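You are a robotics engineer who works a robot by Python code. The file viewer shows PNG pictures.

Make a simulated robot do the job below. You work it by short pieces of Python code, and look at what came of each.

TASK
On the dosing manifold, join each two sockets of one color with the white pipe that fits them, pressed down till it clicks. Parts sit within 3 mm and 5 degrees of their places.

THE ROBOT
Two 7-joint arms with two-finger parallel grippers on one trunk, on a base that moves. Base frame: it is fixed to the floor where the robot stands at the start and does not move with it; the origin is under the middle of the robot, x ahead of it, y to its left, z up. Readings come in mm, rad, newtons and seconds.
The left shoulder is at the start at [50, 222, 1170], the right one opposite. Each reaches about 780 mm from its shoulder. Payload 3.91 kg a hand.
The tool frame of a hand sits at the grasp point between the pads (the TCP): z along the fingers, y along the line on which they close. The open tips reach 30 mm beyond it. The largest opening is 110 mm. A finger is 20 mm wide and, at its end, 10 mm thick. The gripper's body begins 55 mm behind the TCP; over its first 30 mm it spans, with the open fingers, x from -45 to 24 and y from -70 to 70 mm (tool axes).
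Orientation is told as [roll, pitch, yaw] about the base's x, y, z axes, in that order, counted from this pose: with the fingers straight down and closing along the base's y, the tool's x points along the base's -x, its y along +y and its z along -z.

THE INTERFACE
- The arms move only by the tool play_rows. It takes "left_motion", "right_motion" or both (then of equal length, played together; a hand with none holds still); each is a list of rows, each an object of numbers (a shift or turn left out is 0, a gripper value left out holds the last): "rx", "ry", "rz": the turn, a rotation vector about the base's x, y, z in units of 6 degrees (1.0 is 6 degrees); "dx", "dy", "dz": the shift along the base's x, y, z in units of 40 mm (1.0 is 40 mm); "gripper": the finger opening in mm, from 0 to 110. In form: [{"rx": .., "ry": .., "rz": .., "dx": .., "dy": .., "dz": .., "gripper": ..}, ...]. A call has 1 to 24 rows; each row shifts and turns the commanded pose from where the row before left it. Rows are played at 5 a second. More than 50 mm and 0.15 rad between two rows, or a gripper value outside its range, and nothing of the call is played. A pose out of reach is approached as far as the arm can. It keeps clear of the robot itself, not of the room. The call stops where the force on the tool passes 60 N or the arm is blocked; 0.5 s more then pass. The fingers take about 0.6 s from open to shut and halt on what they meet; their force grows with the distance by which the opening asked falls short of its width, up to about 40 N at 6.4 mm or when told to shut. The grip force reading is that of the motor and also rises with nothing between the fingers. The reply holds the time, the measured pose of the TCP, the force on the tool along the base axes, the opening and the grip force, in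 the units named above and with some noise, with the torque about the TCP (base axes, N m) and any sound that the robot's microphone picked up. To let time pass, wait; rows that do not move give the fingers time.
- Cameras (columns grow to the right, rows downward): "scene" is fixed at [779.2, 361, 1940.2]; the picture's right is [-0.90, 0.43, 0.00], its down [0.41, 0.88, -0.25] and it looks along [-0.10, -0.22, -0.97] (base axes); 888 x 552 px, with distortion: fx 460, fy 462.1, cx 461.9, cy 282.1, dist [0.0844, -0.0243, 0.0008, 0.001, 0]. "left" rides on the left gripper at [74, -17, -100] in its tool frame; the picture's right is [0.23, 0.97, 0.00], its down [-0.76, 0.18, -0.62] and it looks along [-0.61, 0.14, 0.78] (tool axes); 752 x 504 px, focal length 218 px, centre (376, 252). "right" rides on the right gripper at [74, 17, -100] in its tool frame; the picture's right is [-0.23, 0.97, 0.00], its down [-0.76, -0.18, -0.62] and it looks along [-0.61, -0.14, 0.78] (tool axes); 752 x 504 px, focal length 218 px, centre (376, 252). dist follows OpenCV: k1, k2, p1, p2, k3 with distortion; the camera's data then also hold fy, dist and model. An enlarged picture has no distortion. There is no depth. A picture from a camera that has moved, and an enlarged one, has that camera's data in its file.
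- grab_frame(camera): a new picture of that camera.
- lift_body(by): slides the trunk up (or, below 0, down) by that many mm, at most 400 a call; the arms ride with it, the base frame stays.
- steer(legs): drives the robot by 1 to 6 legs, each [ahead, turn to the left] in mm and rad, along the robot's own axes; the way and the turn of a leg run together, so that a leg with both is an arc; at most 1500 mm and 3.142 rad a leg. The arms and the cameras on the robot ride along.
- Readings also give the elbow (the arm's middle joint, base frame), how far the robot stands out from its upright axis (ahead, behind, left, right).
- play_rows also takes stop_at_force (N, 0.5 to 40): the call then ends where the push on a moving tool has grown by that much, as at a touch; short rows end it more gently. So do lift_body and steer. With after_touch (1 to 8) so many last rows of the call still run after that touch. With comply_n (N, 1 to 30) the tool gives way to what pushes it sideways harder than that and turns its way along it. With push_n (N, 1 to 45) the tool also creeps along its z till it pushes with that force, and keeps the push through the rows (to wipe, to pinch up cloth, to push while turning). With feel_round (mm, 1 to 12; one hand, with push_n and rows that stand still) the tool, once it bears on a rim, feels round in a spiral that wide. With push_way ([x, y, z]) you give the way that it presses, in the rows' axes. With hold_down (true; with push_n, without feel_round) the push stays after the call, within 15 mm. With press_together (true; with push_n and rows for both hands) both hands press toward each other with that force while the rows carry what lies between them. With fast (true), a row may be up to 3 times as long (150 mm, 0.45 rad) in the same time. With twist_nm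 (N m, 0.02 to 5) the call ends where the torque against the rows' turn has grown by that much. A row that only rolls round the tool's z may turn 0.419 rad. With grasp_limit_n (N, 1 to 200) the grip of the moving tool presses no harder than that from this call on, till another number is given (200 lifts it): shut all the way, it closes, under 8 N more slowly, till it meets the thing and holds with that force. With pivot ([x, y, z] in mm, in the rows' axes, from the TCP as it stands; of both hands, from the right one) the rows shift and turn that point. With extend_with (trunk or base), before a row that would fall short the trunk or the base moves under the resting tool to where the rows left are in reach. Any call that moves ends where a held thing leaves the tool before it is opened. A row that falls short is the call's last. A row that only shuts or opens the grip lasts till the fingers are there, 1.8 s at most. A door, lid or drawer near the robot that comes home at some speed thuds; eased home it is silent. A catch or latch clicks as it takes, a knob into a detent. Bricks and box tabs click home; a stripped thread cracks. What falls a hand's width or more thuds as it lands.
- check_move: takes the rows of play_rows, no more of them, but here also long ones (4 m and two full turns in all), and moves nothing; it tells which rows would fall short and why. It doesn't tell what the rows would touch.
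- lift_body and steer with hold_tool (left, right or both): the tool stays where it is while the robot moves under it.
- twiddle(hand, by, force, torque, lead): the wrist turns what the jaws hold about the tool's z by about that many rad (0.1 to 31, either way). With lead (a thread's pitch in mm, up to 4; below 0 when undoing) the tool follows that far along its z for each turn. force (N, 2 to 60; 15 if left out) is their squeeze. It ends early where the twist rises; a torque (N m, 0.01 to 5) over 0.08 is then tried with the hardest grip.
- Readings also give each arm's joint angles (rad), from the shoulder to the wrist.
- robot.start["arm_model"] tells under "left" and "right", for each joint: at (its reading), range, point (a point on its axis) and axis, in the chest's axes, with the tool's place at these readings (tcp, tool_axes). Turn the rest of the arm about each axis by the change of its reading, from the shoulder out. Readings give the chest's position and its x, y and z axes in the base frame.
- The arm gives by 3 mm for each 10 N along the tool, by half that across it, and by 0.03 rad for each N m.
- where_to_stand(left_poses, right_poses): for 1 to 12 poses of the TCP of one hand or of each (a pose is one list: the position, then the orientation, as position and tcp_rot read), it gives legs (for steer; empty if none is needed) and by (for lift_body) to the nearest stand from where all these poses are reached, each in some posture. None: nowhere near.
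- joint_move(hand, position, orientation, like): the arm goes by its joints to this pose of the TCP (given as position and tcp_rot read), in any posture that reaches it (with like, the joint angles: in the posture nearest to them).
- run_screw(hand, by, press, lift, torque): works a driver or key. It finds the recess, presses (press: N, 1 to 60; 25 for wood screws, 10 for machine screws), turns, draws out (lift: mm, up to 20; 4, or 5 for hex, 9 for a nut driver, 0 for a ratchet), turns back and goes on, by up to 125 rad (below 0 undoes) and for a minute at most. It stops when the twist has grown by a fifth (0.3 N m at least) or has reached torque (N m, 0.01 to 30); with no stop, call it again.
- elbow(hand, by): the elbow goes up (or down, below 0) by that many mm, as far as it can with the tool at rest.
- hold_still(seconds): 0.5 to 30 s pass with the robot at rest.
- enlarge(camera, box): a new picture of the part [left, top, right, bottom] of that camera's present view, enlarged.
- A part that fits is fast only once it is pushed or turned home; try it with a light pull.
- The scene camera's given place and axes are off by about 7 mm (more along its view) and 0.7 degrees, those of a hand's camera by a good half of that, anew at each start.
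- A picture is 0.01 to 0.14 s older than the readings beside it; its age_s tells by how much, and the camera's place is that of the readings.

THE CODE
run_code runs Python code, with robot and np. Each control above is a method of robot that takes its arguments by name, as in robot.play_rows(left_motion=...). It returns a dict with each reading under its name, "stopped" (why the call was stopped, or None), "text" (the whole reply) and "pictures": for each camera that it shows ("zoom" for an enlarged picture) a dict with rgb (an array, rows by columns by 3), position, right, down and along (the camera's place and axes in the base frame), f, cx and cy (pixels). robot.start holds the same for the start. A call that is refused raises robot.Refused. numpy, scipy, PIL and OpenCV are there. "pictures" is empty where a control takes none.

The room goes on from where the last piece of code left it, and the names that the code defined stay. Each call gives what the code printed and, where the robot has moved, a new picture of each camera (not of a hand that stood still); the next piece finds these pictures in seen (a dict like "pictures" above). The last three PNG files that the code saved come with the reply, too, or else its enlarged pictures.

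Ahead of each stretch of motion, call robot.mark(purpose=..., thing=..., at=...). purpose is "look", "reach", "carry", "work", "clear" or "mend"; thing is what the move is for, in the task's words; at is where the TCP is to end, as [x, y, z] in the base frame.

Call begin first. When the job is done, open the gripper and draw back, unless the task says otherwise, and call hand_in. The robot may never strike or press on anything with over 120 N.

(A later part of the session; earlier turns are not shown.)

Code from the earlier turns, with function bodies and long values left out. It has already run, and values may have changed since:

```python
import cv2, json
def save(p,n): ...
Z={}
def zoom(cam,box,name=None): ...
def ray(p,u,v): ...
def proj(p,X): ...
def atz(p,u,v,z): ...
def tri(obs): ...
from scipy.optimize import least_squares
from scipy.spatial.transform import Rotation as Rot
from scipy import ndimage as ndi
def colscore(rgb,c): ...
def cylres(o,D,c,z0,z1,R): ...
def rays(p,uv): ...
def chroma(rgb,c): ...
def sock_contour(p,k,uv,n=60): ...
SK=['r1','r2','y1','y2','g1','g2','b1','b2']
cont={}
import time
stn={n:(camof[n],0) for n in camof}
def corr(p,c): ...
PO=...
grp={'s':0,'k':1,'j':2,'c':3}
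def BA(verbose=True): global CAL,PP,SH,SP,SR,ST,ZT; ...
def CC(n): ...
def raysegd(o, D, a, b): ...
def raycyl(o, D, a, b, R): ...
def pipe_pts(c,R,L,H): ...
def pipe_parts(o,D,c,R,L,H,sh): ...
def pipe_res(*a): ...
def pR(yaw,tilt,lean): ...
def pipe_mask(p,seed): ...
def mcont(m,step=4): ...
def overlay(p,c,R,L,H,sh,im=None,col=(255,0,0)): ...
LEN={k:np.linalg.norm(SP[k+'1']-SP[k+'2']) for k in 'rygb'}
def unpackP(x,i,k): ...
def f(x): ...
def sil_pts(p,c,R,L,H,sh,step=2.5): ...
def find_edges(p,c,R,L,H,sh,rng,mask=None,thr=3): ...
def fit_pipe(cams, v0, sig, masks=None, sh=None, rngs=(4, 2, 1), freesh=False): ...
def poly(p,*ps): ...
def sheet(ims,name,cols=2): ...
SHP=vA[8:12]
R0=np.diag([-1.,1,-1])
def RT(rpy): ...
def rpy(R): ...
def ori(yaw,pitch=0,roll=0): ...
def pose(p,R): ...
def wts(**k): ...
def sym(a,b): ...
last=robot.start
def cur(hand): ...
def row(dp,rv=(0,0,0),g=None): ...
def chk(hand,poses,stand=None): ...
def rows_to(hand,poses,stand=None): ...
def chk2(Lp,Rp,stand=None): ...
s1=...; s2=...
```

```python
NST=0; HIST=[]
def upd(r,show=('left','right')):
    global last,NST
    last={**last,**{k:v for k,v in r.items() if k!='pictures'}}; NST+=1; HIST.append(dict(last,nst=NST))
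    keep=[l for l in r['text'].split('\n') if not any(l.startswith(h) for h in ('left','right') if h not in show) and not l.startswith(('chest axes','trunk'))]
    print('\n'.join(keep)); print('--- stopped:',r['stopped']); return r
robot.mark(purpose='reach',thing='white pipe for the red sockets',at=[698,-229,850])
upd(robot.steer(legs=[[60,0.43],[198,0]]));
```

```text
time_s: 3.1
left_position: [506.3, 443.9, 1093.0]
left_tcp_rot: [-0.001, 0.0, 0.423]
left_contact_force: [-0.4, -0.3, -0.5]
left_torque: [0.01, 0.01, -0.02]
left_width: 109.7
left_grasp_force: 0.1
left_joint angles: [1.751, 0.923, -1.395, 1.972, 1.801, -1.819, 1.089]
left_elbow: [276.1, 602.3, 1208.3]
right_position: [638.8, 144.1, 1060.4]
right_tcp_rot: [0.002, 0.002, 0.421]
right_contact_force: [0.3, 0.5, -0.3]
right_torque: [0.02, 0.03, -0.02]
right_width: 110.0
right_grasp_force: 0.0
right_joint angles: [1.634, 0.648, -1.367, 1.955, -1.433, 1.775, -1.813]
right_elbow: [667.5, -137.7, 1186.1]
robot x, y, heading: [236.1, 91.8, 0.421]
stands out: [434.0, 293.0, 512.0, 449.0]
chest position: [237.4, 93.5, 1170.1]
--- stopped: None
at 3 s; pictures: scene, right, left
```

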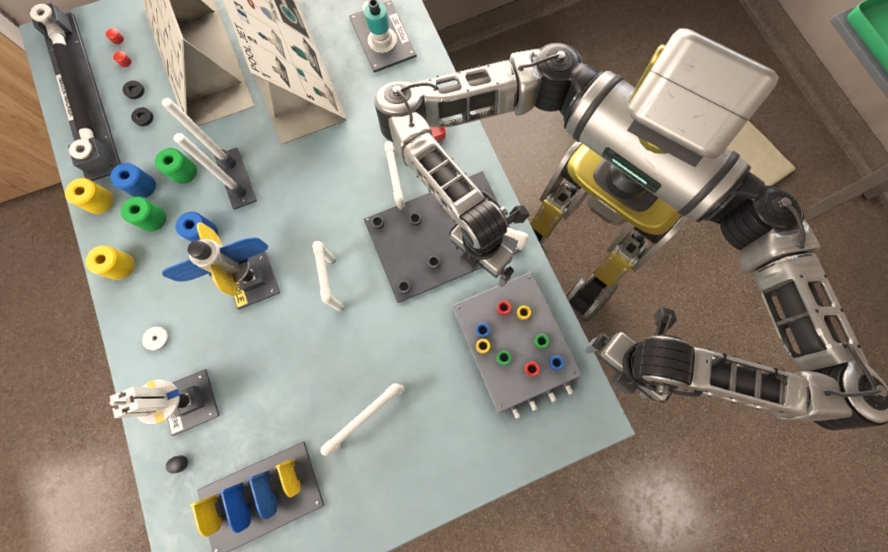

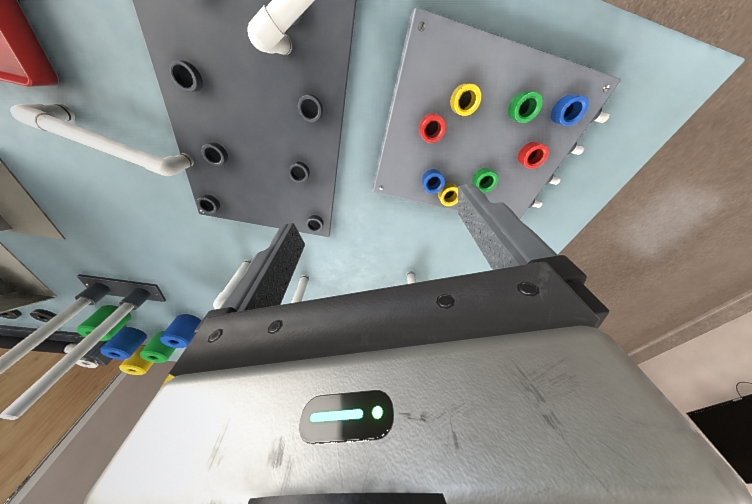

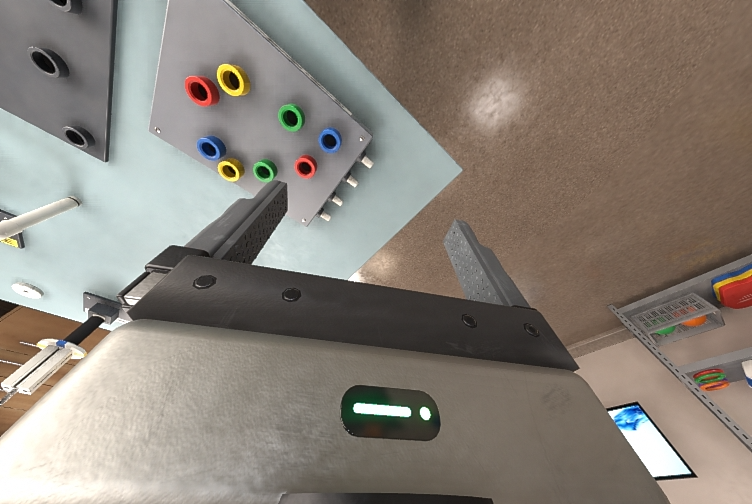

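```python
def shot(cam,box,name,sv=False):
    z=robot.enlarge(camera=cam,box=[int(b) for b in box])['pictures']['zoom'] if box is not None else robot.grab_frame(camera=cam)['pictures'][cam]
    Z[name]=z; stn[name]=(cam,NST if cam!='scene' else 0)
    if sv: save(z,name+'.png')
    return z
def addsock(n,keys=SK):
    for k in keys:
        c=sock_contour(Z[n],k,proj(CC(n),np.r_[SP[k],ZT])[0])
        if c is not None and len(c)>8: cont[n,k]=c
shot('right',[400,70,600,215],'MR3',1); shot('left',[170,55,355,190],'ML3',1); shot('right',[0,40,240,225],'BR3',1)
addsock('MR3'); addsock('ML3'); t=time.time(); BA(); print(time.time()-t)
```

```text
cost 119.64364557371277 2472
{'scene': array([ 2.98,  9.93, -2.87, -2.56, -7.43,  9.04]), 'left': array([ 2.43,  1.97,  2.62,  3.63, -2.66,  1.47]), 'right': array([-1.09,  0.21, -0.96, -1.31, -1.57,  8.59])}
sd [3.27 2.51 3.48 1.44 2.47 2.47 1.64 1.86 2.41 1.39 1.98 2.16 2.07 2.03 2.64 1.31 1.92 2.14 0.06 0.09 2.98 3.03 3.08 3.22 3.17 2.32 1.87]
R,h,z [ 16.39  19.14 828.24 809.38 799.29 789.35 784.78]
{('left', 0): array([ 0.02,  0.46,  0.52, -0.48, -0.05,  0.43]), ('left', 1): array([ 0.11, -0.35, -0.44,  0.81, -0.19, -0.3 ]), ('right', 0): array([-0.43,  0.45, -0.29,  0.22, -0.56,  0.6 ]), ('right', 1): array([ 0.37, -0.44,  0.26, -0.34,  0.42,  0.18])}
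r [603.82 216.94 610.35 376.78] mid [607.09 296.86] L 159.97 ang 87.66
y [565.06 248.57 691.44 278.35] mid [628.25 263.46] L 129.85 ang 13.26
g [558.32 328.89 658.29 324.75] mid [608.3  326.82] L 100.05 ang -2.37
b [550.76 389.25 675.05 244.02] mid [612.91 316.63] L 191.15 ang -49.44
5.841500759124756
at 3 s; pictures: MR3.png, ML3.png, BR3.png
```

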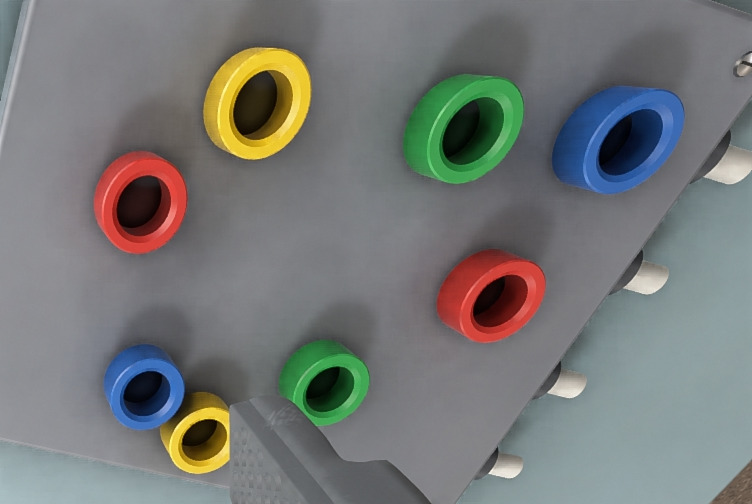

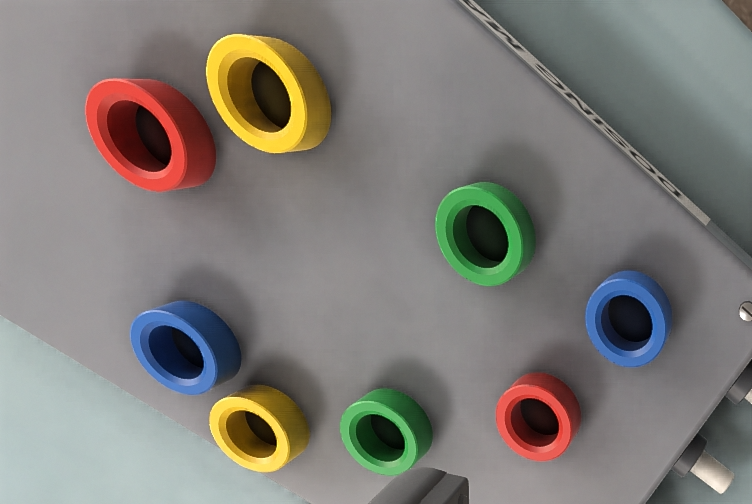

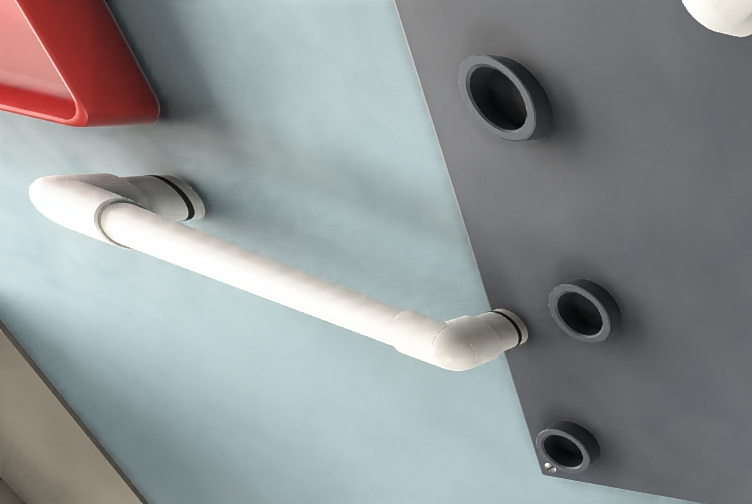

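```python
SHP=SHP*1.013
mBL=poly(Z['BL'],[(640,305),(752,305),(752,504),(500,504),(505,420)])
vB,iB=fit_pipe([CC('B'),CC('BL'),CC('BR3')],[703,-232,828,76.6,-2.9,0,160,43],[10,10,10,3,3,3,2,10],[None,mBL,None],rngs=(5,3,1.5,1))
sheet(iB,'ov.png')
from scipy.interpolate import PchipInterpolator
CMD={h:cur(h) for h in ('left','right')}
def path(hand,wps,n=None,g=None,vmax=42,wmax=0.135,rot=(0,1),rnd=35,gspan=(0.1,0.8)):
    """wps: list of positions, last item (pos,R). corners are rounded; the turn is spread over the share rot of the way"""
    p0,Ra=CMD[hand]; pe,Rb=wps[-1]; P=np.array([p0]+[np.array(w,float) for w in wps[:-1]]+[np.array(pe,float)])
    Q=[P[0]]
    for i in range(1,len(P)-1):
        a,b=P[i-1]-P[i],P[i+1]-P[i]; la,lb=np.linalg.norm(a),np.linalg.norm(b)
        A=P[i]+a/la*min(rnd,la*.5); B=P[i]+b/lb*min(rnd,lb*.5)
        Q+=[(1-t)**2*A+2*t*(1-t)*P[i]+t*t*B for t in np.linspace(0,1,12)]
    Q=np.array(Q+[P[-1]]); s=np.r_[0,np.cumsum(np.linalg.norm(np.diff(Q,axis=0),axis=1)+1e-9)]
    rv=Rot.from_matrix(Rb@Ra.T).as_rotvec()
    def mk(n):
        w=np.minimum(1,np.minimum(np.arange(n)+1,n-np.arange(n))/2.6); u=np.r_[0,np.cumsum(w)]/w.sum()
        X=np.stack([np.interp(u*s[-1],s,Q[:,i]) for i in range(3)],1); a=np.clip((u-rot[0])/(rot[1]-rot[0]),0,1)
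        return np.diff(X,axis=0),np.diff(a)[:,None]*rv,u[1:]
    if n is None:
        n=1
        while True:
            d,w,u=mk(n)
            if np.linalg.norm(d,axis=1).max()<=vmax and np.linalg.norm(w,axis=1).max()<=wmax: break
            n+=1
    d,w,u=mk(n); g0=last[hand+'_width']; rows=[]
    for i in range(n):
        gi=None
        if g is not None and u[i]>=gspan[0]: gi=np.clip(g0+(g-g0)*min(1,(u[i]-gspan[0])/(gspan[1]-gspan[0]+1e-9)),0,110)
        rows.append(row(d[i],w[i],gi))
    return rows
def apply_rows(hand,rows):
    p,R=CMD[hand]
    for r in rows:
        p=p+40*np.array([r.get(k,0) for k in('dx','dy','dz')]); R=Rot.from_rotvec(np.radians(6)*np.array([r.get(k,0) for k in('rx','ry','rz')])).as_matrix()@R
    CMD[hand]=(p,R)
def play(left=None,right=None,**k):
    a={}
    if left: a['left_motion']=left
    if right: a['right_motion']=right
    hs=[h for h,x in(('left',left),('right',right)) if x]
    r=upd(robot.play_rows(**a,**k),hs)
    for h in hs:
        apply_rows(h,a[h+'_motion']); p,R=cur(h)
        print(h,'meas-cmd',p-CMD[h][0],np.degrees(Rot.from_matrix(R@CMD[h][1].T).as_rotvec()))
        if r['stopped'] or 'push_n' in k or 'comply_n' in k: CMD[h]=(p,R)
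    return r
def grasp_pose(v,flip,depth):
    # depth: how far the finger tips reach below the bar's axis
    Rp=pR(v[3],v[4],0); R=Rp@(Rot.from_euler('z',np.pi).as_matrix() if flip else np.eye(3))@R0
    return v[:3]+Rp[:,2]*(30-depth),R
gp,gR=grasp_pose(vB,True,13); print(gp,np.degrees(rpy(gR)))
pre=gp-gR[:,2]*55
rows=path('right',[pre+[0,10,60],(pre,gR)],g=56,rot=(0,.95),rnd=50); print(len(rows))
print(robot.check_move(right_motion=rows)['text'])
```

```text
fit [ 702.58 -234.27  828.14   76.5    -2.84   -0.59  156.     43.03   10.05   11.89   19.78   19.52] 
 sd [0.04 0.1  0.07 0.04 0.08 0.13 0.19 0.18] med res 0.07843504894935882 [206, 143, 171]
[ 702.39 -235.09  845.12] [   0.      2.84 -103.5 ]
20
every row is in reach
at 3 s; pictures: scene, ov.png
```

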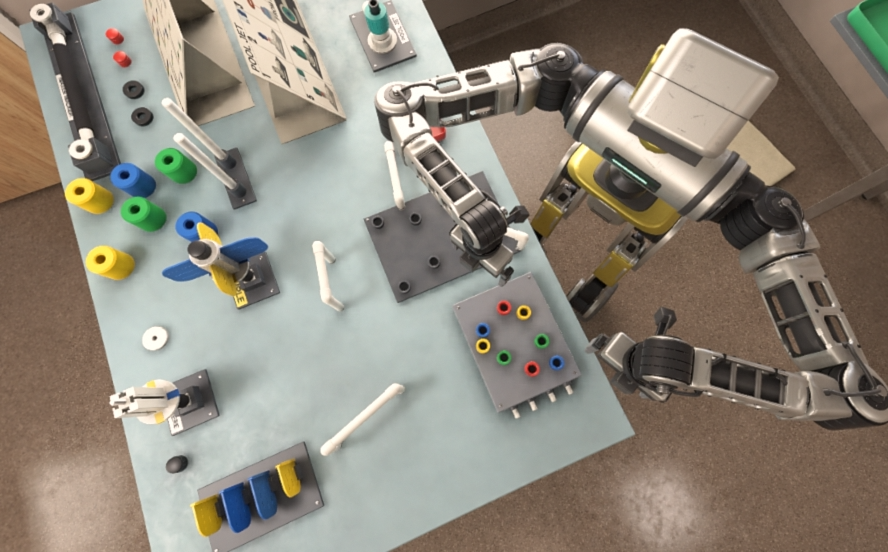

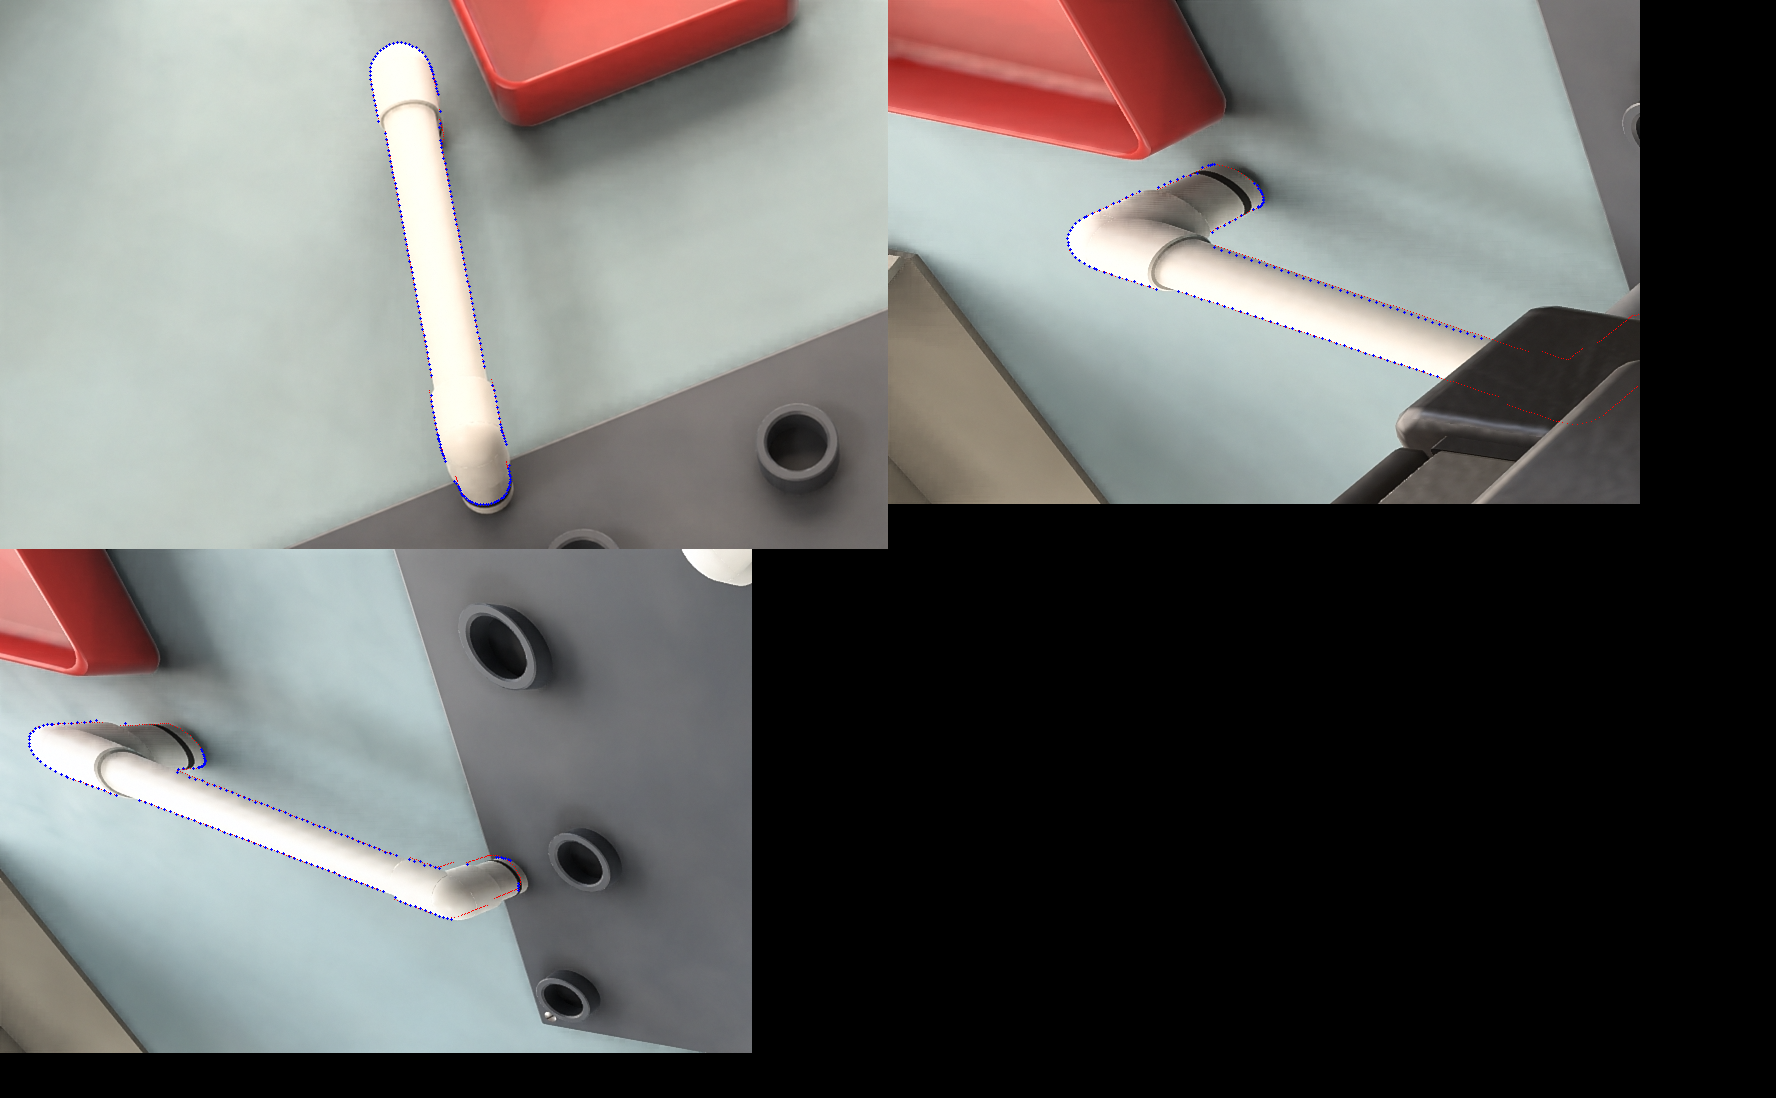

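```python
def find_edges(p,c,R,L,H,sh,rng,mask=None,thr=3):
    uv,n,mmpp,P=sil_pts(p,c,R,L,H,sh); Hh,W=p['rgb'].shape[:2]
    f=p['rgb'].astype(np.float32); ch=np.clip(f[...,0]-f[...,1],-25,12)*1.5+np.minimum(f[...,0],f[...,2]+35)
    ks=int(np.clip(2.2/np.median(mmpp),7,15))//2*2+1
    cl=cv2.morphologyEx(ch,cv2.MORPH_CLOSE,cv2.getStructuringElement(cv2.MORPH_ELLIPSE,(ks,ks)))
    ch=ndi.gaussian_filter(ch,0.6); cl=ndi.gaussian_filter(cl,0.6); out=[]; low=((P-c)@R[:,2])<-H+10
    for q,nn,m,lo in zip(uv,n,mmpp,low):
        w=min(max(rng/max(m,1e-3),2.5),40); s=np.arange(-w-1,w+1.01,.25); Q=q+s[:,None]*nn
        if Q.min()<1 or Q[:,0].max()>W-2 or Q[:,1].max()>Hh-2: continue
        if mask is not None and mask[Q[:,1].astype(int),Q[:,0].astype(int)].any(): continue
        pr=ndi.map_coordinates(cl if lo else ch,[Q[:,1],Q[:,0]],order=1); g=-ndi.gaussian_filter1d(pr,2.5,order=1,mode='nearest')*4
        j=np.argmax(g)
        if j<4 or j>len(g)-5 or g[j]<thr or pr[max(j-8,0)]<100: continue
        dj=(g[j-1]-g[j+1])/(2*(g[j-1]-2*g[j]+g[j+1])); out.append(q+nn*(s[j]+.25*dj))
    return np.array(out).reshape(-1,2)
vB,iB=fit_pipe([CC('B'),CC('BL'),CC('BR3')],[703,-232.3,828,76.5,-2.9,0,160,43],[10,10,10,3,3,3,.1,10],[None,mBL,None],rngs=(2,1.5,1))
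sheet(iB,'ov.png')
gp,gR=grasp_pose(vB,True,13); print(gp,np.degrees(rpy(gR)))
assert np.linalg.norm(gp-[703,-233,845])<4
pre=gp-gR[:,2]*50
robot.mark(purpose='reach',thing='white pipe for the red sockets',at=gp.round(1).tolist())
play(right=path('right',[pre+[0,10,60],(pre,gR)],g=56,rot=(0,.95),rnd=50));
```

```text
fit [ 703.02 -232.31  828.29   76.56   -2.91   -0.27  160.     42.89   10.05   11.89   19.78   19.52] 
 sd [0.03 0.08 0.07 0.03 0.06 0.11 0.08 0.14] med res 0.0693044228162427 [212, 144, 218]
[ 702.82 -233.15  845.27] [   0.      2.91 -103.44]
time_s: 7.6
right_position: [701.2, -234.6, 897.1]
right_tcp_rot: [-0.005, 0.049, -1.802]
right_contact_force: [-0.1, -0.1, 0.7]
right_torque: [-0.01, -0.01, 0.0]
right_width: 54.8
right_grasp_force: 0.1
right_joint angles: [1.29, 1.775, -1.623, 1.916, -1.59, 1.21, -0.784]
right_elbow: [458.2, -375.1, 1180.1]
right joints allow a turn about the tool's z of: [3.665, -2.094]
robot x, y, heading: [236.6, 92.1, 0.421]
stands out: [434.0, 293.0, 512.0, 568.0]
chest position: [237.7, 93.7, 1169.8]
--- stopped: None
right meas-cmd [-1.03  1.02  1.89] [-0.04  0.3   0.21]
at 8 s; pictures: scene, right, ov.png
```

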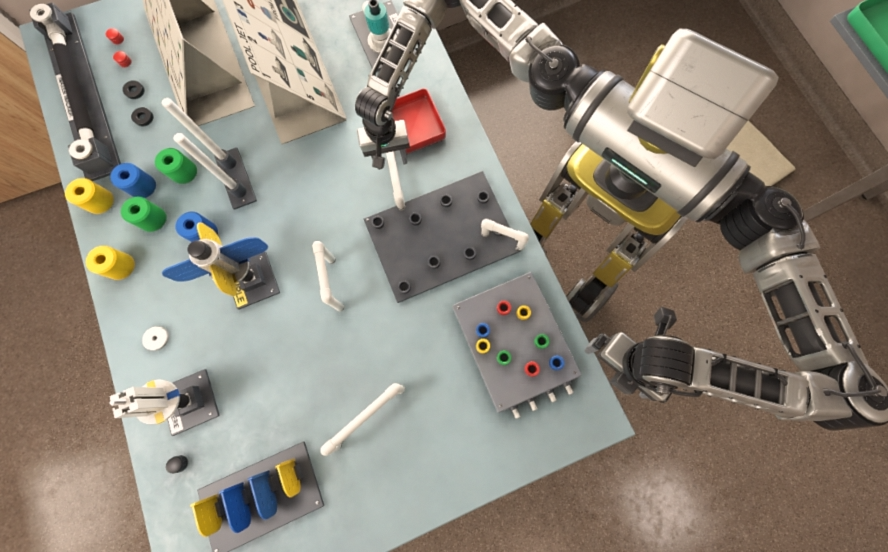

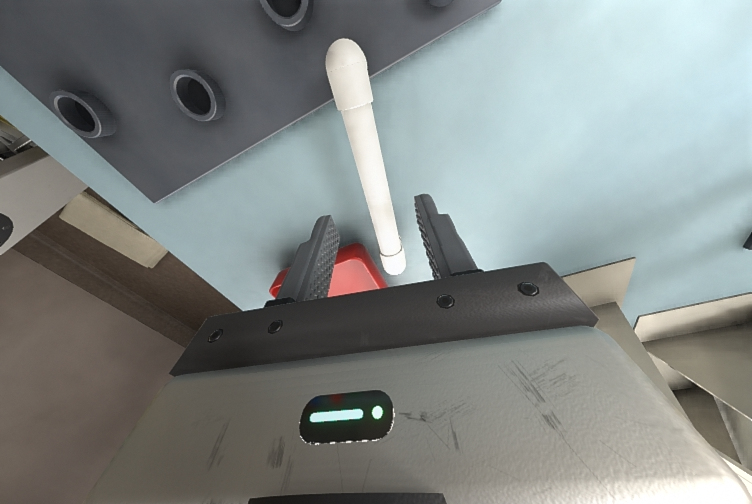

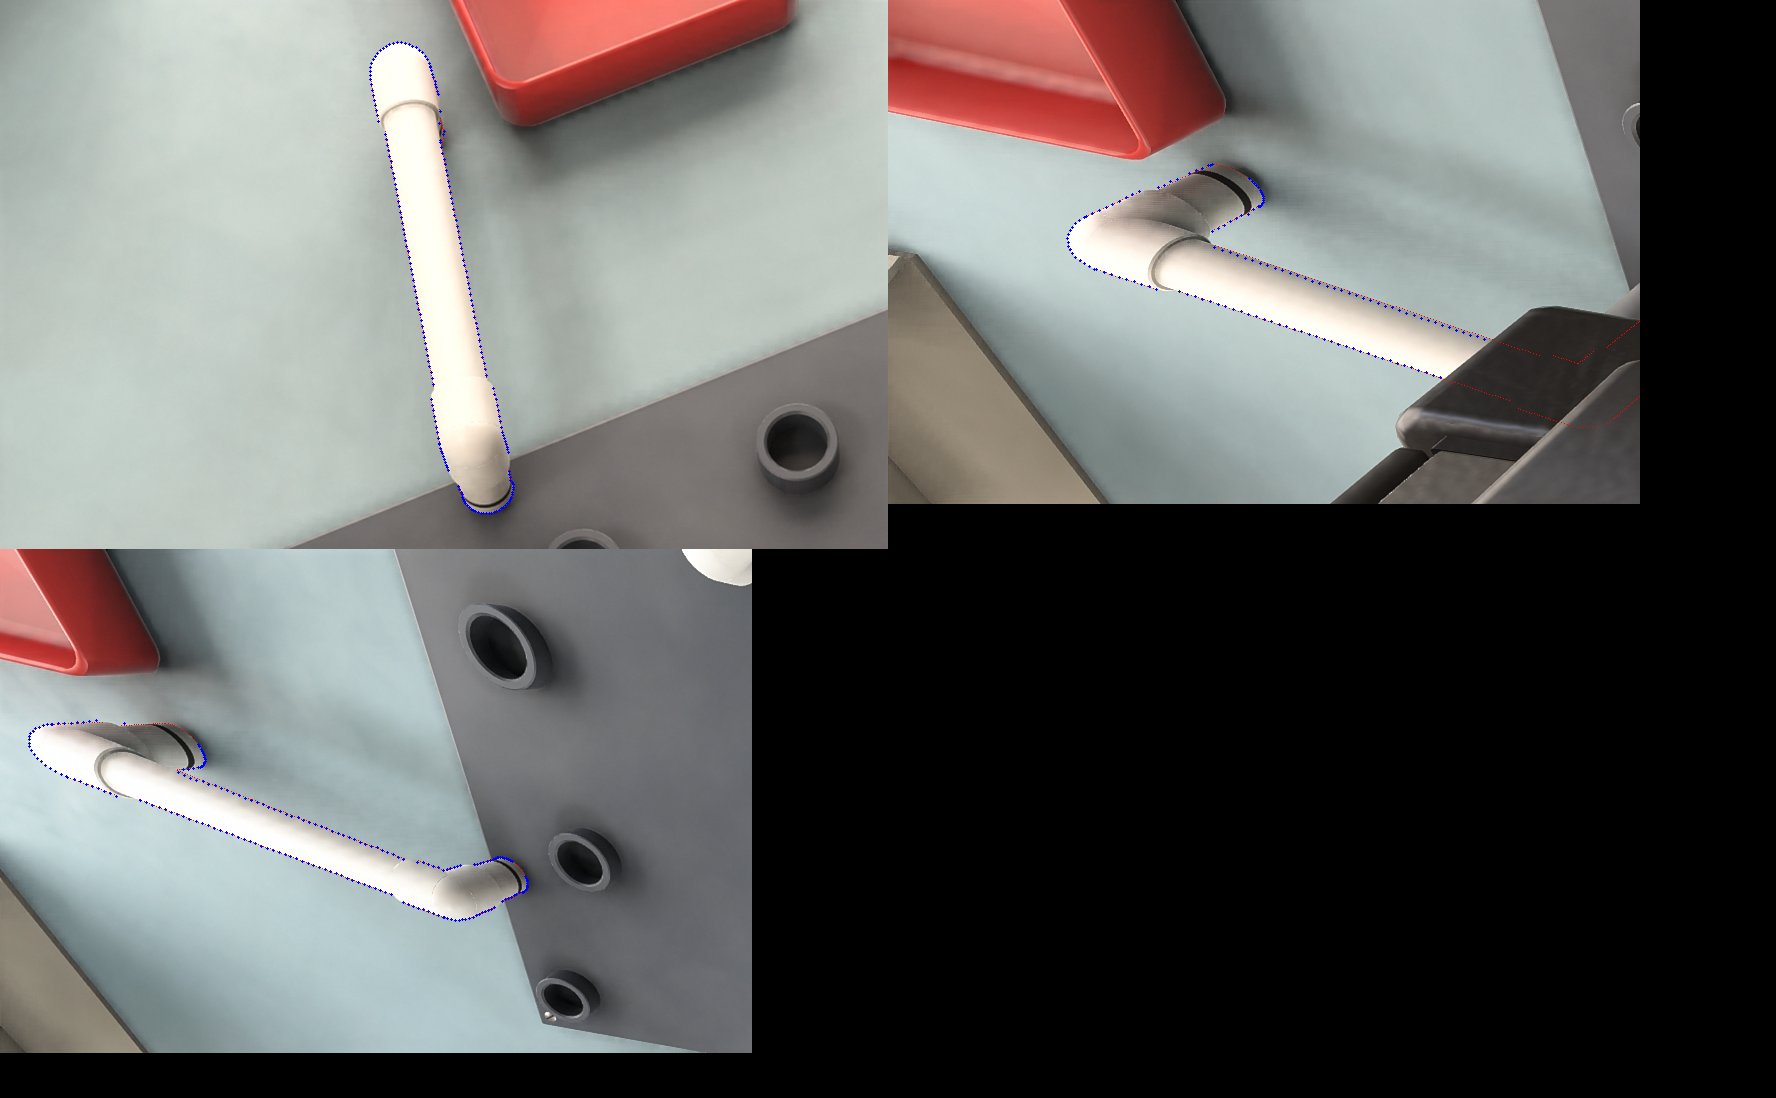

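```python
shot('right',[280,25,480,290],'BR4',1); shot('right',[20,50,260,215],'KR4',1); shot('right',[265,180,485,310],'FR4',1)
p=Z['BR4']; tp,tR=cur('right'); print(tR.T@(p['position']-tp), tR.T@p['along']*1000,tR.T@p['right']*1000)
vB4,iB=fit_pipe([CC('BR4')],vB[:8],[10,10,10,3,.2,.2,.1,.1],rngs=(4,2,1))
print(proj(CC('KR4'),np.array([PP[k] for k in ('k1','k2','c1')])))
w=last['right_width']/2
print(proj(CC('FR4'),np.array([tp+tR@[x,y,30] for y in(-w,w) for x in(10,-10)])))
```

```text
[  73.11   18.29 -100.23] [-606.78 -139.91  782.43] [-225.32  974.25   -0.4 ]
fit [ 703.97 -228.7   829.2    76.55   -2.95   -0.26  159.99   42.89   10.05   11.89   19.78   19.52] 
 sd [0.05 0.13 0.25 0.04 0.18 0.15 0.1  0.1 ] med res 0.03585541425623425 [191]
[[207.53 215.38]
 [554.58 160.26]
 [431.91 474.78]]
[[231.84 149.37]
 [264.77 229.81]
 [507.5   88.41]
 [520.08 177.84]]
at 8 s; pictures: BR4.png, KR4.png, FR4.png
```

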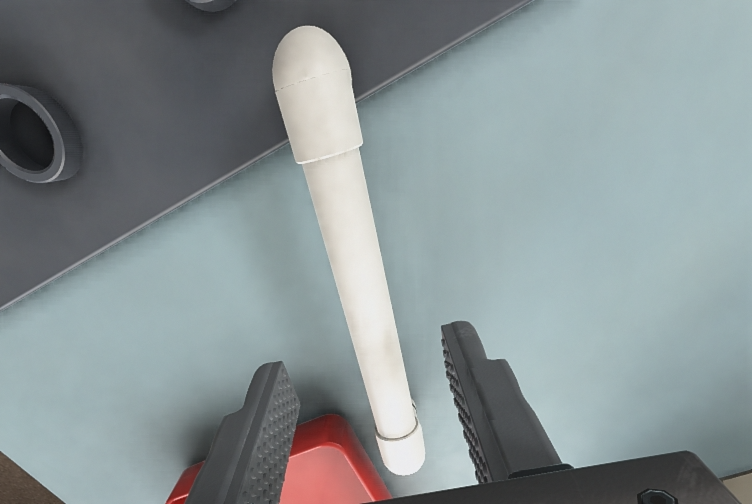

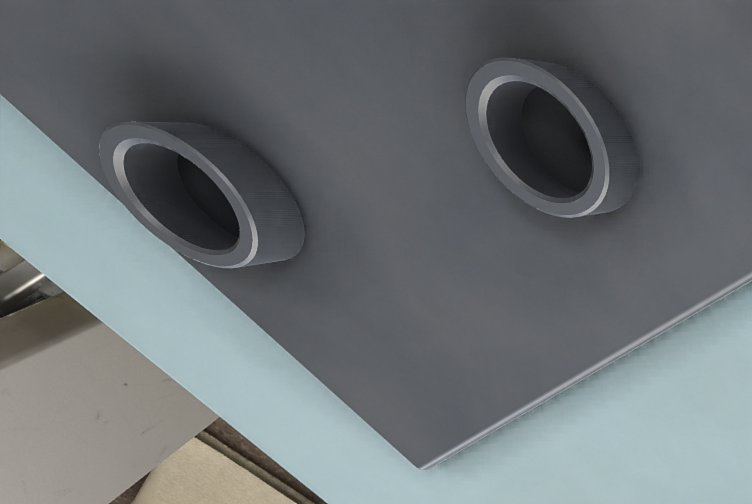

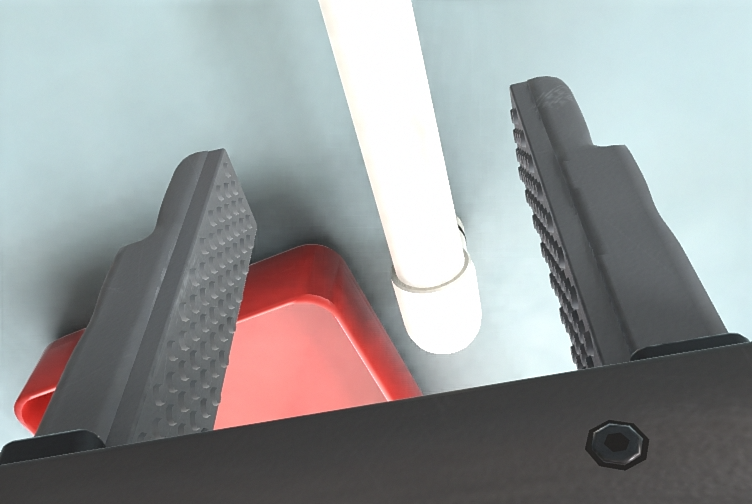

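```python
def nomcam(hand):
    s=1 if hand=='right' else -1; az=np.radians(13.0)*s; t=np.radians(38.6)
    al=np.array([-np.sin(t)*np.cos(az),-np.sin(t)*np.sin(az),np.cos(t)]); ri=np.array([-np.sin(az),np.cos(az),0])
    return dict(position=np.array([74.05,17.1*s,-100.2]),right=ri,down=np.cross(al,ri),along=al)
print(nomcam('left'))
def TC(n,c=None):
    h=stn[n][0]; return corr({**Z[n],**nomcam(h)},CAL[h] if c is None else c)
FO=[('FR4',(224,149),(10,-28.3,30)),('FR4',(257,228),(-10,-28.3,30)),('FR4',(511,84),(10,28.3,30)),('RR',(369,131),(10,55.3,30)),('RR2',(585,84),(10,-55.3,30)),('RR2',(614,137),(-10,-55.3,30)),
('ML',(607,166),(10,55.3,30)),('ML',(557,258),(-10,55.3,30)),('RL',(545,187),(10,-55.3,30))]
for n,uv,X in FO: print(n,uv,proj(TC(n),np.array(X))[0],Z[n]['f'])
PO['k1']['KR4']=(180,197); PO['k2']['KR4']=(538.5,140); PO['c1']['KR4']=(421,468); PO['k2']['BR3']=(497,98)
BAX={}
def BA(verbose=True):
    global CAL,SP,ZT,PP,ST,SR,SH,LEN
    stations=sorted({stn[n] for n in set([a for a,b in cont]+[n for v in PO.values() for n in v]) if stn[n][0]!='scene'})
    pk=list(PO)
    P0=np.array([PP[k][:2] if k in PP else atz(Z[list(PO[k])[0]],*list(PO[k].values())[0],800)[:2] for k in pk])
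    x0=np.r_[CAL['scene'],CAL['left'],CAL['right'],SR,SH,ZT,[PP[k][2] for k in('s1','k1','j1','c1')],np.concatenate([SP[k] for k in SK]),P0.ravel(),np.concatenate([ST.get(s,np.zeros(6)) for s in stations])]
    o1=25;o2=41;o3=41+2*len(pk); ci={'scene':0,'left':6,'right':12}
    def cam(x,n):
        s=stn[n]; c=x[ci[s[0]]:ci[s[0]]+6].copy()
        if s in stations: i=stations.index(s); c+=x[o3+6*i:o3+6*i+6]
        return corr(Z[n],c)
    def f(x,sc):
        C={}; out=[]
        def g(n):
            if n not in C: C[n]=cam(x,n)
            return C[n]
        for (n,k),uv in cont.items():
            if uv is None or len(uv)<5: continue
            i=SK.index(k); e=cylres(*rays(g(n),uv),x[o1+2*i:o1+2*i+2],x[20]-x[19],x[20],x[18])
            out.append(np.sign(e)*sc*np.sqrt(np.log1p((e/sc)**2))/0.4)
        for i,k in enumerate(pk):
            X=np.r_[x[o2+2*i:o2+2*i+2],x[21+grp[k[0]]]]
            for n,uv in PO[k].items(): out.append((proj(g(n),X)[0]-uv)/(2 if n[0]=='K' else 0.8))
        for n,uv,X in FO:
            j=ci[stn[n][0]]; out.append((proj(TC(n,x[j:j+6]),np.array(X))[0]-uv)*145/Z[n]['f']/0.7)
        out.append(x[0:6]/[5,5,9,9,9,9]); out.append(x[6:12]/[3,3,4,5,5,5]); out.append(x[12:18]/[3,3,4,5,5,5])
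        out.append(x[o3:]/np.tile([.7,.7,.7,1.5,1.5,1.5],len(stations)))
        return np.concatenate(out)
    x=x0
    for sc in (1,.15): r=least_squares(f,x,args=(sc,),method='lm',xtol=1e-6,ftol=1e-6); x=r.x
    sd=np.sqrt(np.diag(np.linalg.inv(r.jac.T@r.jac)))
    CAL={k:x[v:v+6] for k,v in ci.items()}; SP={k:x[o1+2*i:o1+2*i+2] for i,k in enumerate(SK)}; ZT=x[20]; SR=x[18]; SH=x[19]
    ST={s:x[o3+6*i:o3+6*i+6] for i,s in enumerate(stations)}
    PP={k:np.r_[x[o2+2*i:o2+2*i+2],x[21+grp[k[0]]]] for i,k in enumerate(pk)}
    LEN={k:np.linalg.norm(SP[k+'1']-SP[k+'2']) for k in 'rygb'}
    if verbose:
        print('cost',r.cost,len(r.fun)); print(CAL); print('sd',sd[:27]); print('R,h,z',x[18:25]); print(ST)
        P=x[o1:o2].reshape(4,2,2); d=P[:,1]-P[:,0]
        for i in range(4): print(SK[2*i][0],P[i].ravel(),'mid',P[i].mean(0),'L %.2f ang %.2f'%(np.linalg.norm(d[i]),np.degrees(np.arctan2(d[i,1],d[i,0]))))
BA()
vB[6]=LEN['r']
vB,iB=fit_pipe([CC('B'),CC('BL'),CC('BR3'),CC('BR4')],vB[:8],[10,10,10,3,3,3,.1,10],[None,mBL,None,None],rngs=(3,1.5,1),freesh=True)
vB4,_=fit_pipe([CC('BR4')],vB[:8],[10,10,10,3,.2,.2,.1,.1],rngs=(2,1))
sheet(iB,'ov.png')
```

```text
{'position': array([  74.05,  -17.1 , -100.2 ]), 'right': array([0.22, 0.97, 0.  ]), 'down': array([-0.76,  0.18, -0.62]), 'along': array([-0.61,  0.14,  0.78])}
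FR4 (224, 149) [234.97 152.  ] 744.6
FR4 (257, 228) [267.55 231.94] 744.6
FR4 (511, 84) [519.48  89.49] 744.6
RR (369, 131) [376.54 136.73] 784.2
RR2 (585, 84) [594.46  86.  ] 546.0
RR2 (614, 137) [624.6  141.75] 546.0
ML (607, 166) [609.09 171.29] 914.9
ML (557, 258) [558.49 268.42] 914.9
RL (545, 187) [548.2  196.92] 708.3
cost 125.43001767489 2500
{'scene': array([ 3.42, 11.57, -2.63, -2.97, -8.05,  7.2 ]), 'left': array([ 2.8 ,  3.26,  3.53,  3.78, -1.34,  0.06]), 'right': array([ 0.55,  0.9 ,  0.44, -1.42,  0.36,  7.61])}
sd [2.73 1.71 1.5  1.4  2.3  1.45 0.44 0.44 0.73 1.37 1.52 1.46 0.33 0.36 0.68 1.3  1.34 1.38 0.03 0.06 0.87 0.93 0.91 1.3  1.   0.57 0.47]
R,h,z [ 16.38  19.12 828.4  809.56 799.7  789.41 784.55]
{('left', 0): array([ 0.3 ,  0.38,  0.63, -0.44,  0.16,  0.34]), ('left', 1): array([ 0.15, -0.48, -0.39,  0.95, -0.11, -0.21]), ('right', 0): array([-0.37,  0.82, -0.51,  0.25, -1.04,  0.14]), ('right', 1): array([-0.07, -0.25,  0.02, -0.64,  0.3 ,  0.09]), ('right', 2): array([-0.15, -0.31,  0.32,  0.16,  0.26,  0.45])}
r [604.86 218.61 611.08 378.36] mid [607.97 298.49] L 159.86 ang 87.77
y [566.07 250.14 692.28 280.16] mid [629.18 265.15] L 129.73 ang 13.38
g [559.19 330.39 659.07 326.46] mid [609.13 328.43] L 99.96 ang -2.25
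b [551.52 390.7  675.97 245.83] mid [613.74 318.26] L 190.99 ang -49.34
fit [ 704.97 -230.25  827.96   76.7    -2.81   -0.37  159.83   43.03   10.03   11.86   19.84   19.58] 
 sd [0.03 0.07 0.07 0.03 0.06 0.11 0.08 0.15] med res 0.12378456138550116 [209, 133, 216, 193]
fit [ 705.06 -230.6   828.04   76.66   -2.85   -0.34  159.83   43.02   10.05   11.89   19.78   19.52] 
 sd [0.05 0.13 0.25 0.04 0.18 0.15 0.1  0.1 ] med res 0.03319283008705668 [191]
at 8 s; pictures: ov.png
```

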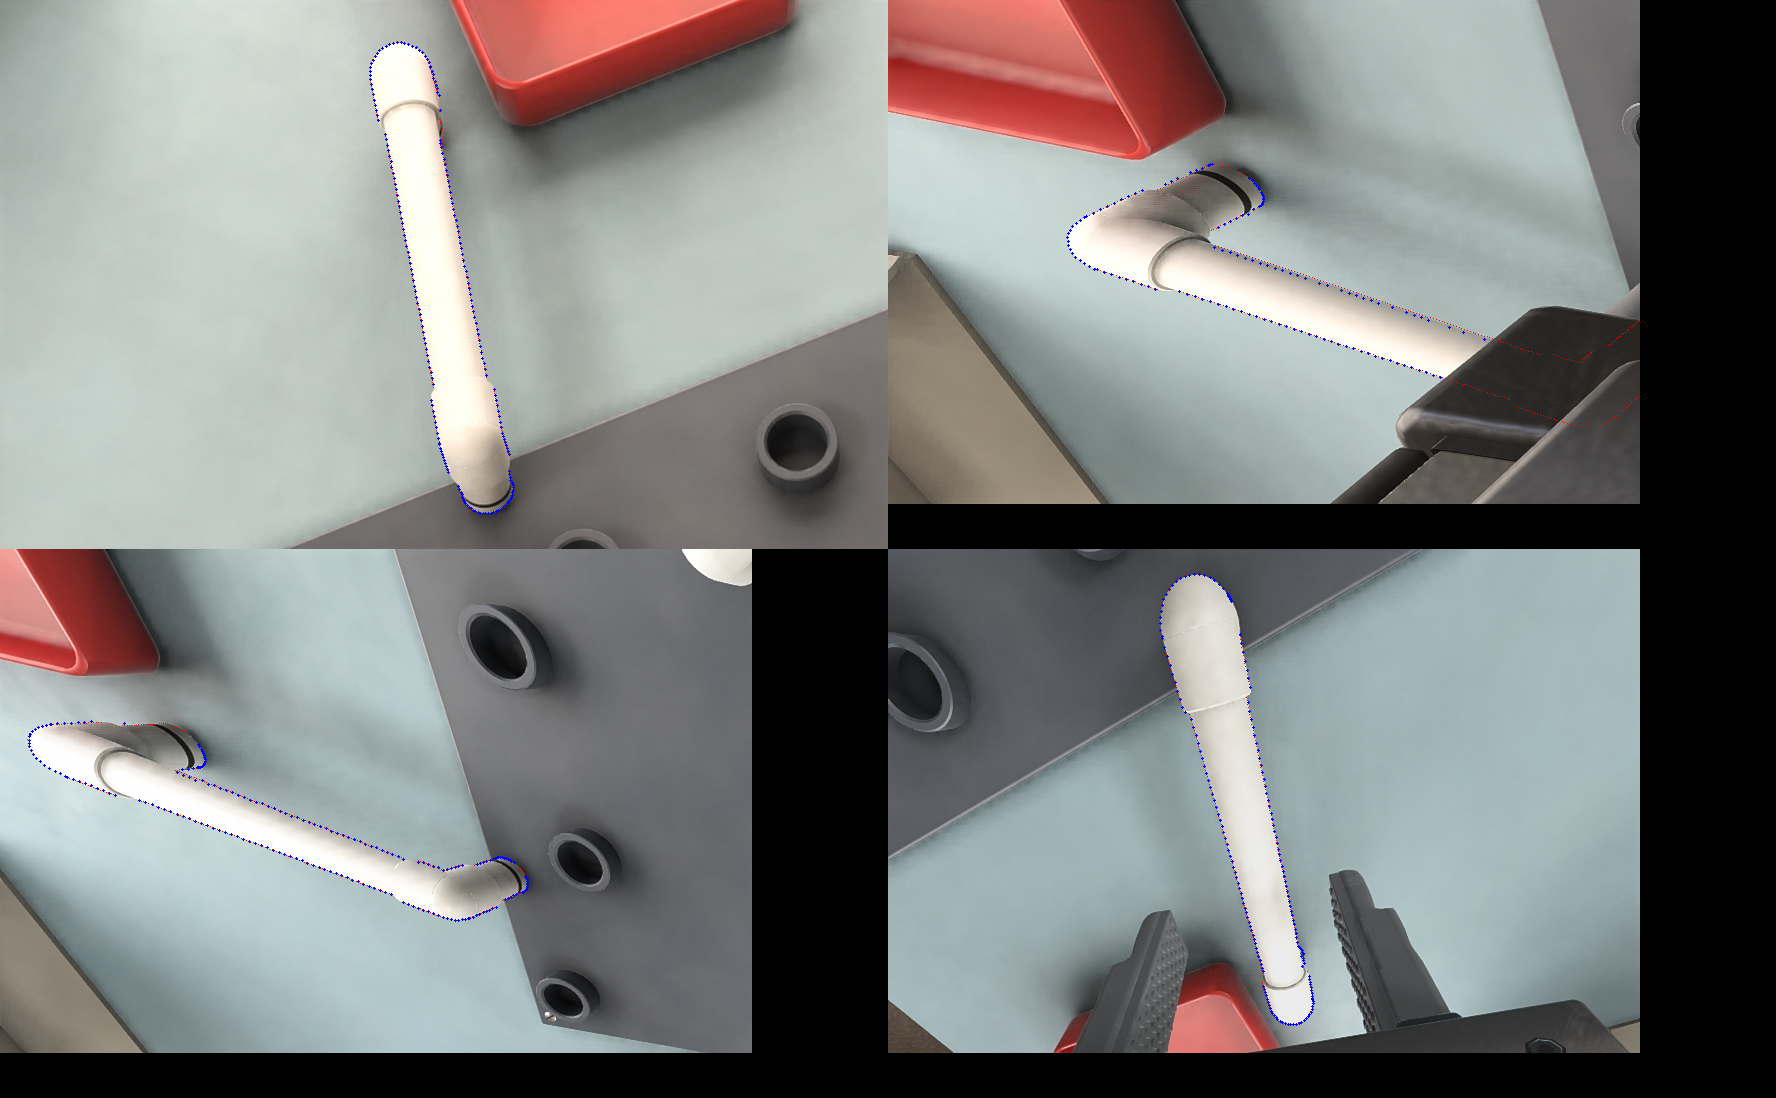

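```python
def tool_from(n):
    a,b=CC(n),TC(n); A=np.stack([a['right'],a['down'],a['along']],1); B=np.stack([b['right'],b['down'],b['along']],1)
    R=A@B.T; return a['position']-R@b['position'],R
def dpose(a,b): return a[0]-b[0],np.degrees(Rot.from_matrix(a[1]@b[1].T).as_rotvec())
T=tool_from('BR4'); print('cam-cmd',dpose(T,CMD['right']),'cam-read',dpose(T,cur('right')))
CMD['right']=T
vB[:3]=(vB[:3]+vB4[:3])/2
gp,gR=grasp_pose(vB,True,13); print(gp)
robot.mark(purpose='reach',thing='white pipe for the red sockets',at=gp.round(1).tolist())
rows=path('right',[(gp,gR)],n=5,g=32,gspan=(.3,1))+[row([0,0,0],g=26),row([0,0,0],g=0)]
play(right=rows);
shot('right',[270,20,480,300],'BR5',1)
```

```text
cam-cmd (array([-0.08,  0.08,  1.31]), array([0.03, 0.21, 0.17])) cam-read (array([ 0.95, -0.93, -0.58]), array([ 0.06, -0.09, -0.04]))
[ 704.83 -231.24  844.98]
time_s: 9.9
right_position: [704.6, -231.1, 845.5]
right_tcp_rot: [-0.001, 0.047, -1.807]
right_contact_force: [-0.3, -0.6, 0.0]
right_mean force: [-0.14, -0.05, -0.06]
right_torque: [0.0, 0.02, 0.0]
right_width: 18.7
right_grasp_force: 40.0
right_joint angles: [1.206, 1.689, -1.707, 1.85, -1.639, 1.045, -0.747]
right_elbow: [483.1, -365.9, 1171.6]
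right joints allow a turn about the tool's z of: [3.665, -2.269]
robot x, y, heading: [236.6, 92.1, 0.421]
stands out: [434.0, 293.0, 512.0, 571.0]
chest position: [237.7, 93.7, 1169.8]
--- stopped: None
right meas-cmd [-0.23  0.14  0.52] [-0.1   0.08 -0.23]
at 10 s; pictures: scene, right, BR5.png
```

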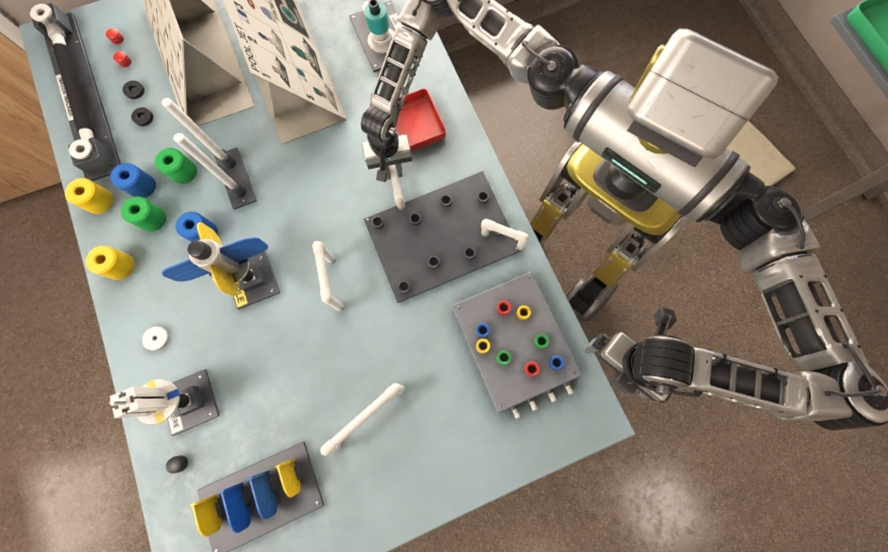

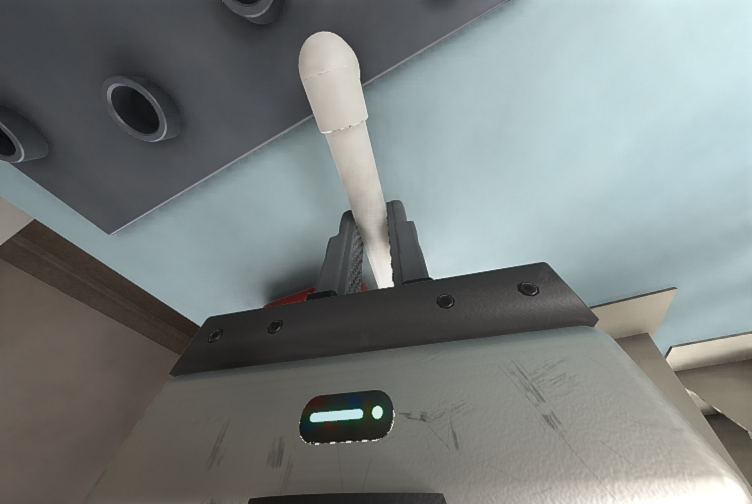

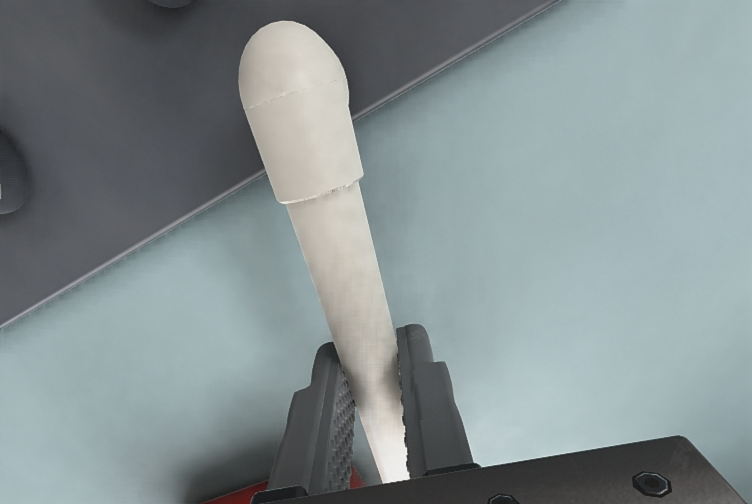

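```python
def target(c,yaw_near,H,gap,inhand=None):
    a,b=SP[c+'1'],SP[c+'2']; d=b-a; yaw=np.degrees(np.arctan2(d[1],d[0])); yaw=yaw+180*np.round((yaw_near-yaw)/180)
    return np.r_[(a+b)/2,ZT+gap+H],yaw
c,yaw=target('r',-92,43,12); tp=c+[0,0,17]; print(tp,yaw)
p0=CMD['right'][0]
rows=path('right',[p0+[0,0,85],tp+[0,0,35],(tp,ori(yaw))],rot=(.1,.9),rnd=50); print(len(rows))
ck=robot.check_move(right_motion=rows)['text']; print(ck)
if ck.startswith('every'):
    robot.mark(purpose='carry',thing='white pipe for the red sockets',at=(tp-[0,0,30]).round(1).tolist())
    play(right=rows)
    shot('right',None,'R6'); shot('right',[150,0,600,300],'MR6',1); shot('left',[150,45,365,200],'ML6',1); shot('scene',[465,290,575,385],'MS6',1)
```

```text
[607.97 298.49 900.4 ] -92.22960057350261
17
every row is in reach
time_s: 13.8
right_position: [607.9, 299.7, 901.6]
right_tcp_rot: [0.004, 0.001, -1.61]
right_contact_force: [-0.8, 0.0, 0.5]
right_torque: [0.02, 0.03, -0.01]
right_width: 18.7
right_grasp_force: 40.1
right_joint angles: [1.382, 0.126, -1.595, 1.482, -1.758, 1.506, 0.255]
right_elbow: [649.1, 14.8, 1112.2]
right joints allow a turn about the tool's z of: [2.793, -3.142]
robot x, y, heading: [236.6, 92.0, 0.421]
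stands out: [494.0, 293.0, 512.0, 293.0]
chest position: [237.7, 93.6, 1170.0]
--- stopped: None
right meas-cmd [-0.07  1.21  1.2 ] [ 0.05 -0.23 -0.02]
at 14 s; pictures: scene, right, MR6.png, ML6.png, MS6.png
```

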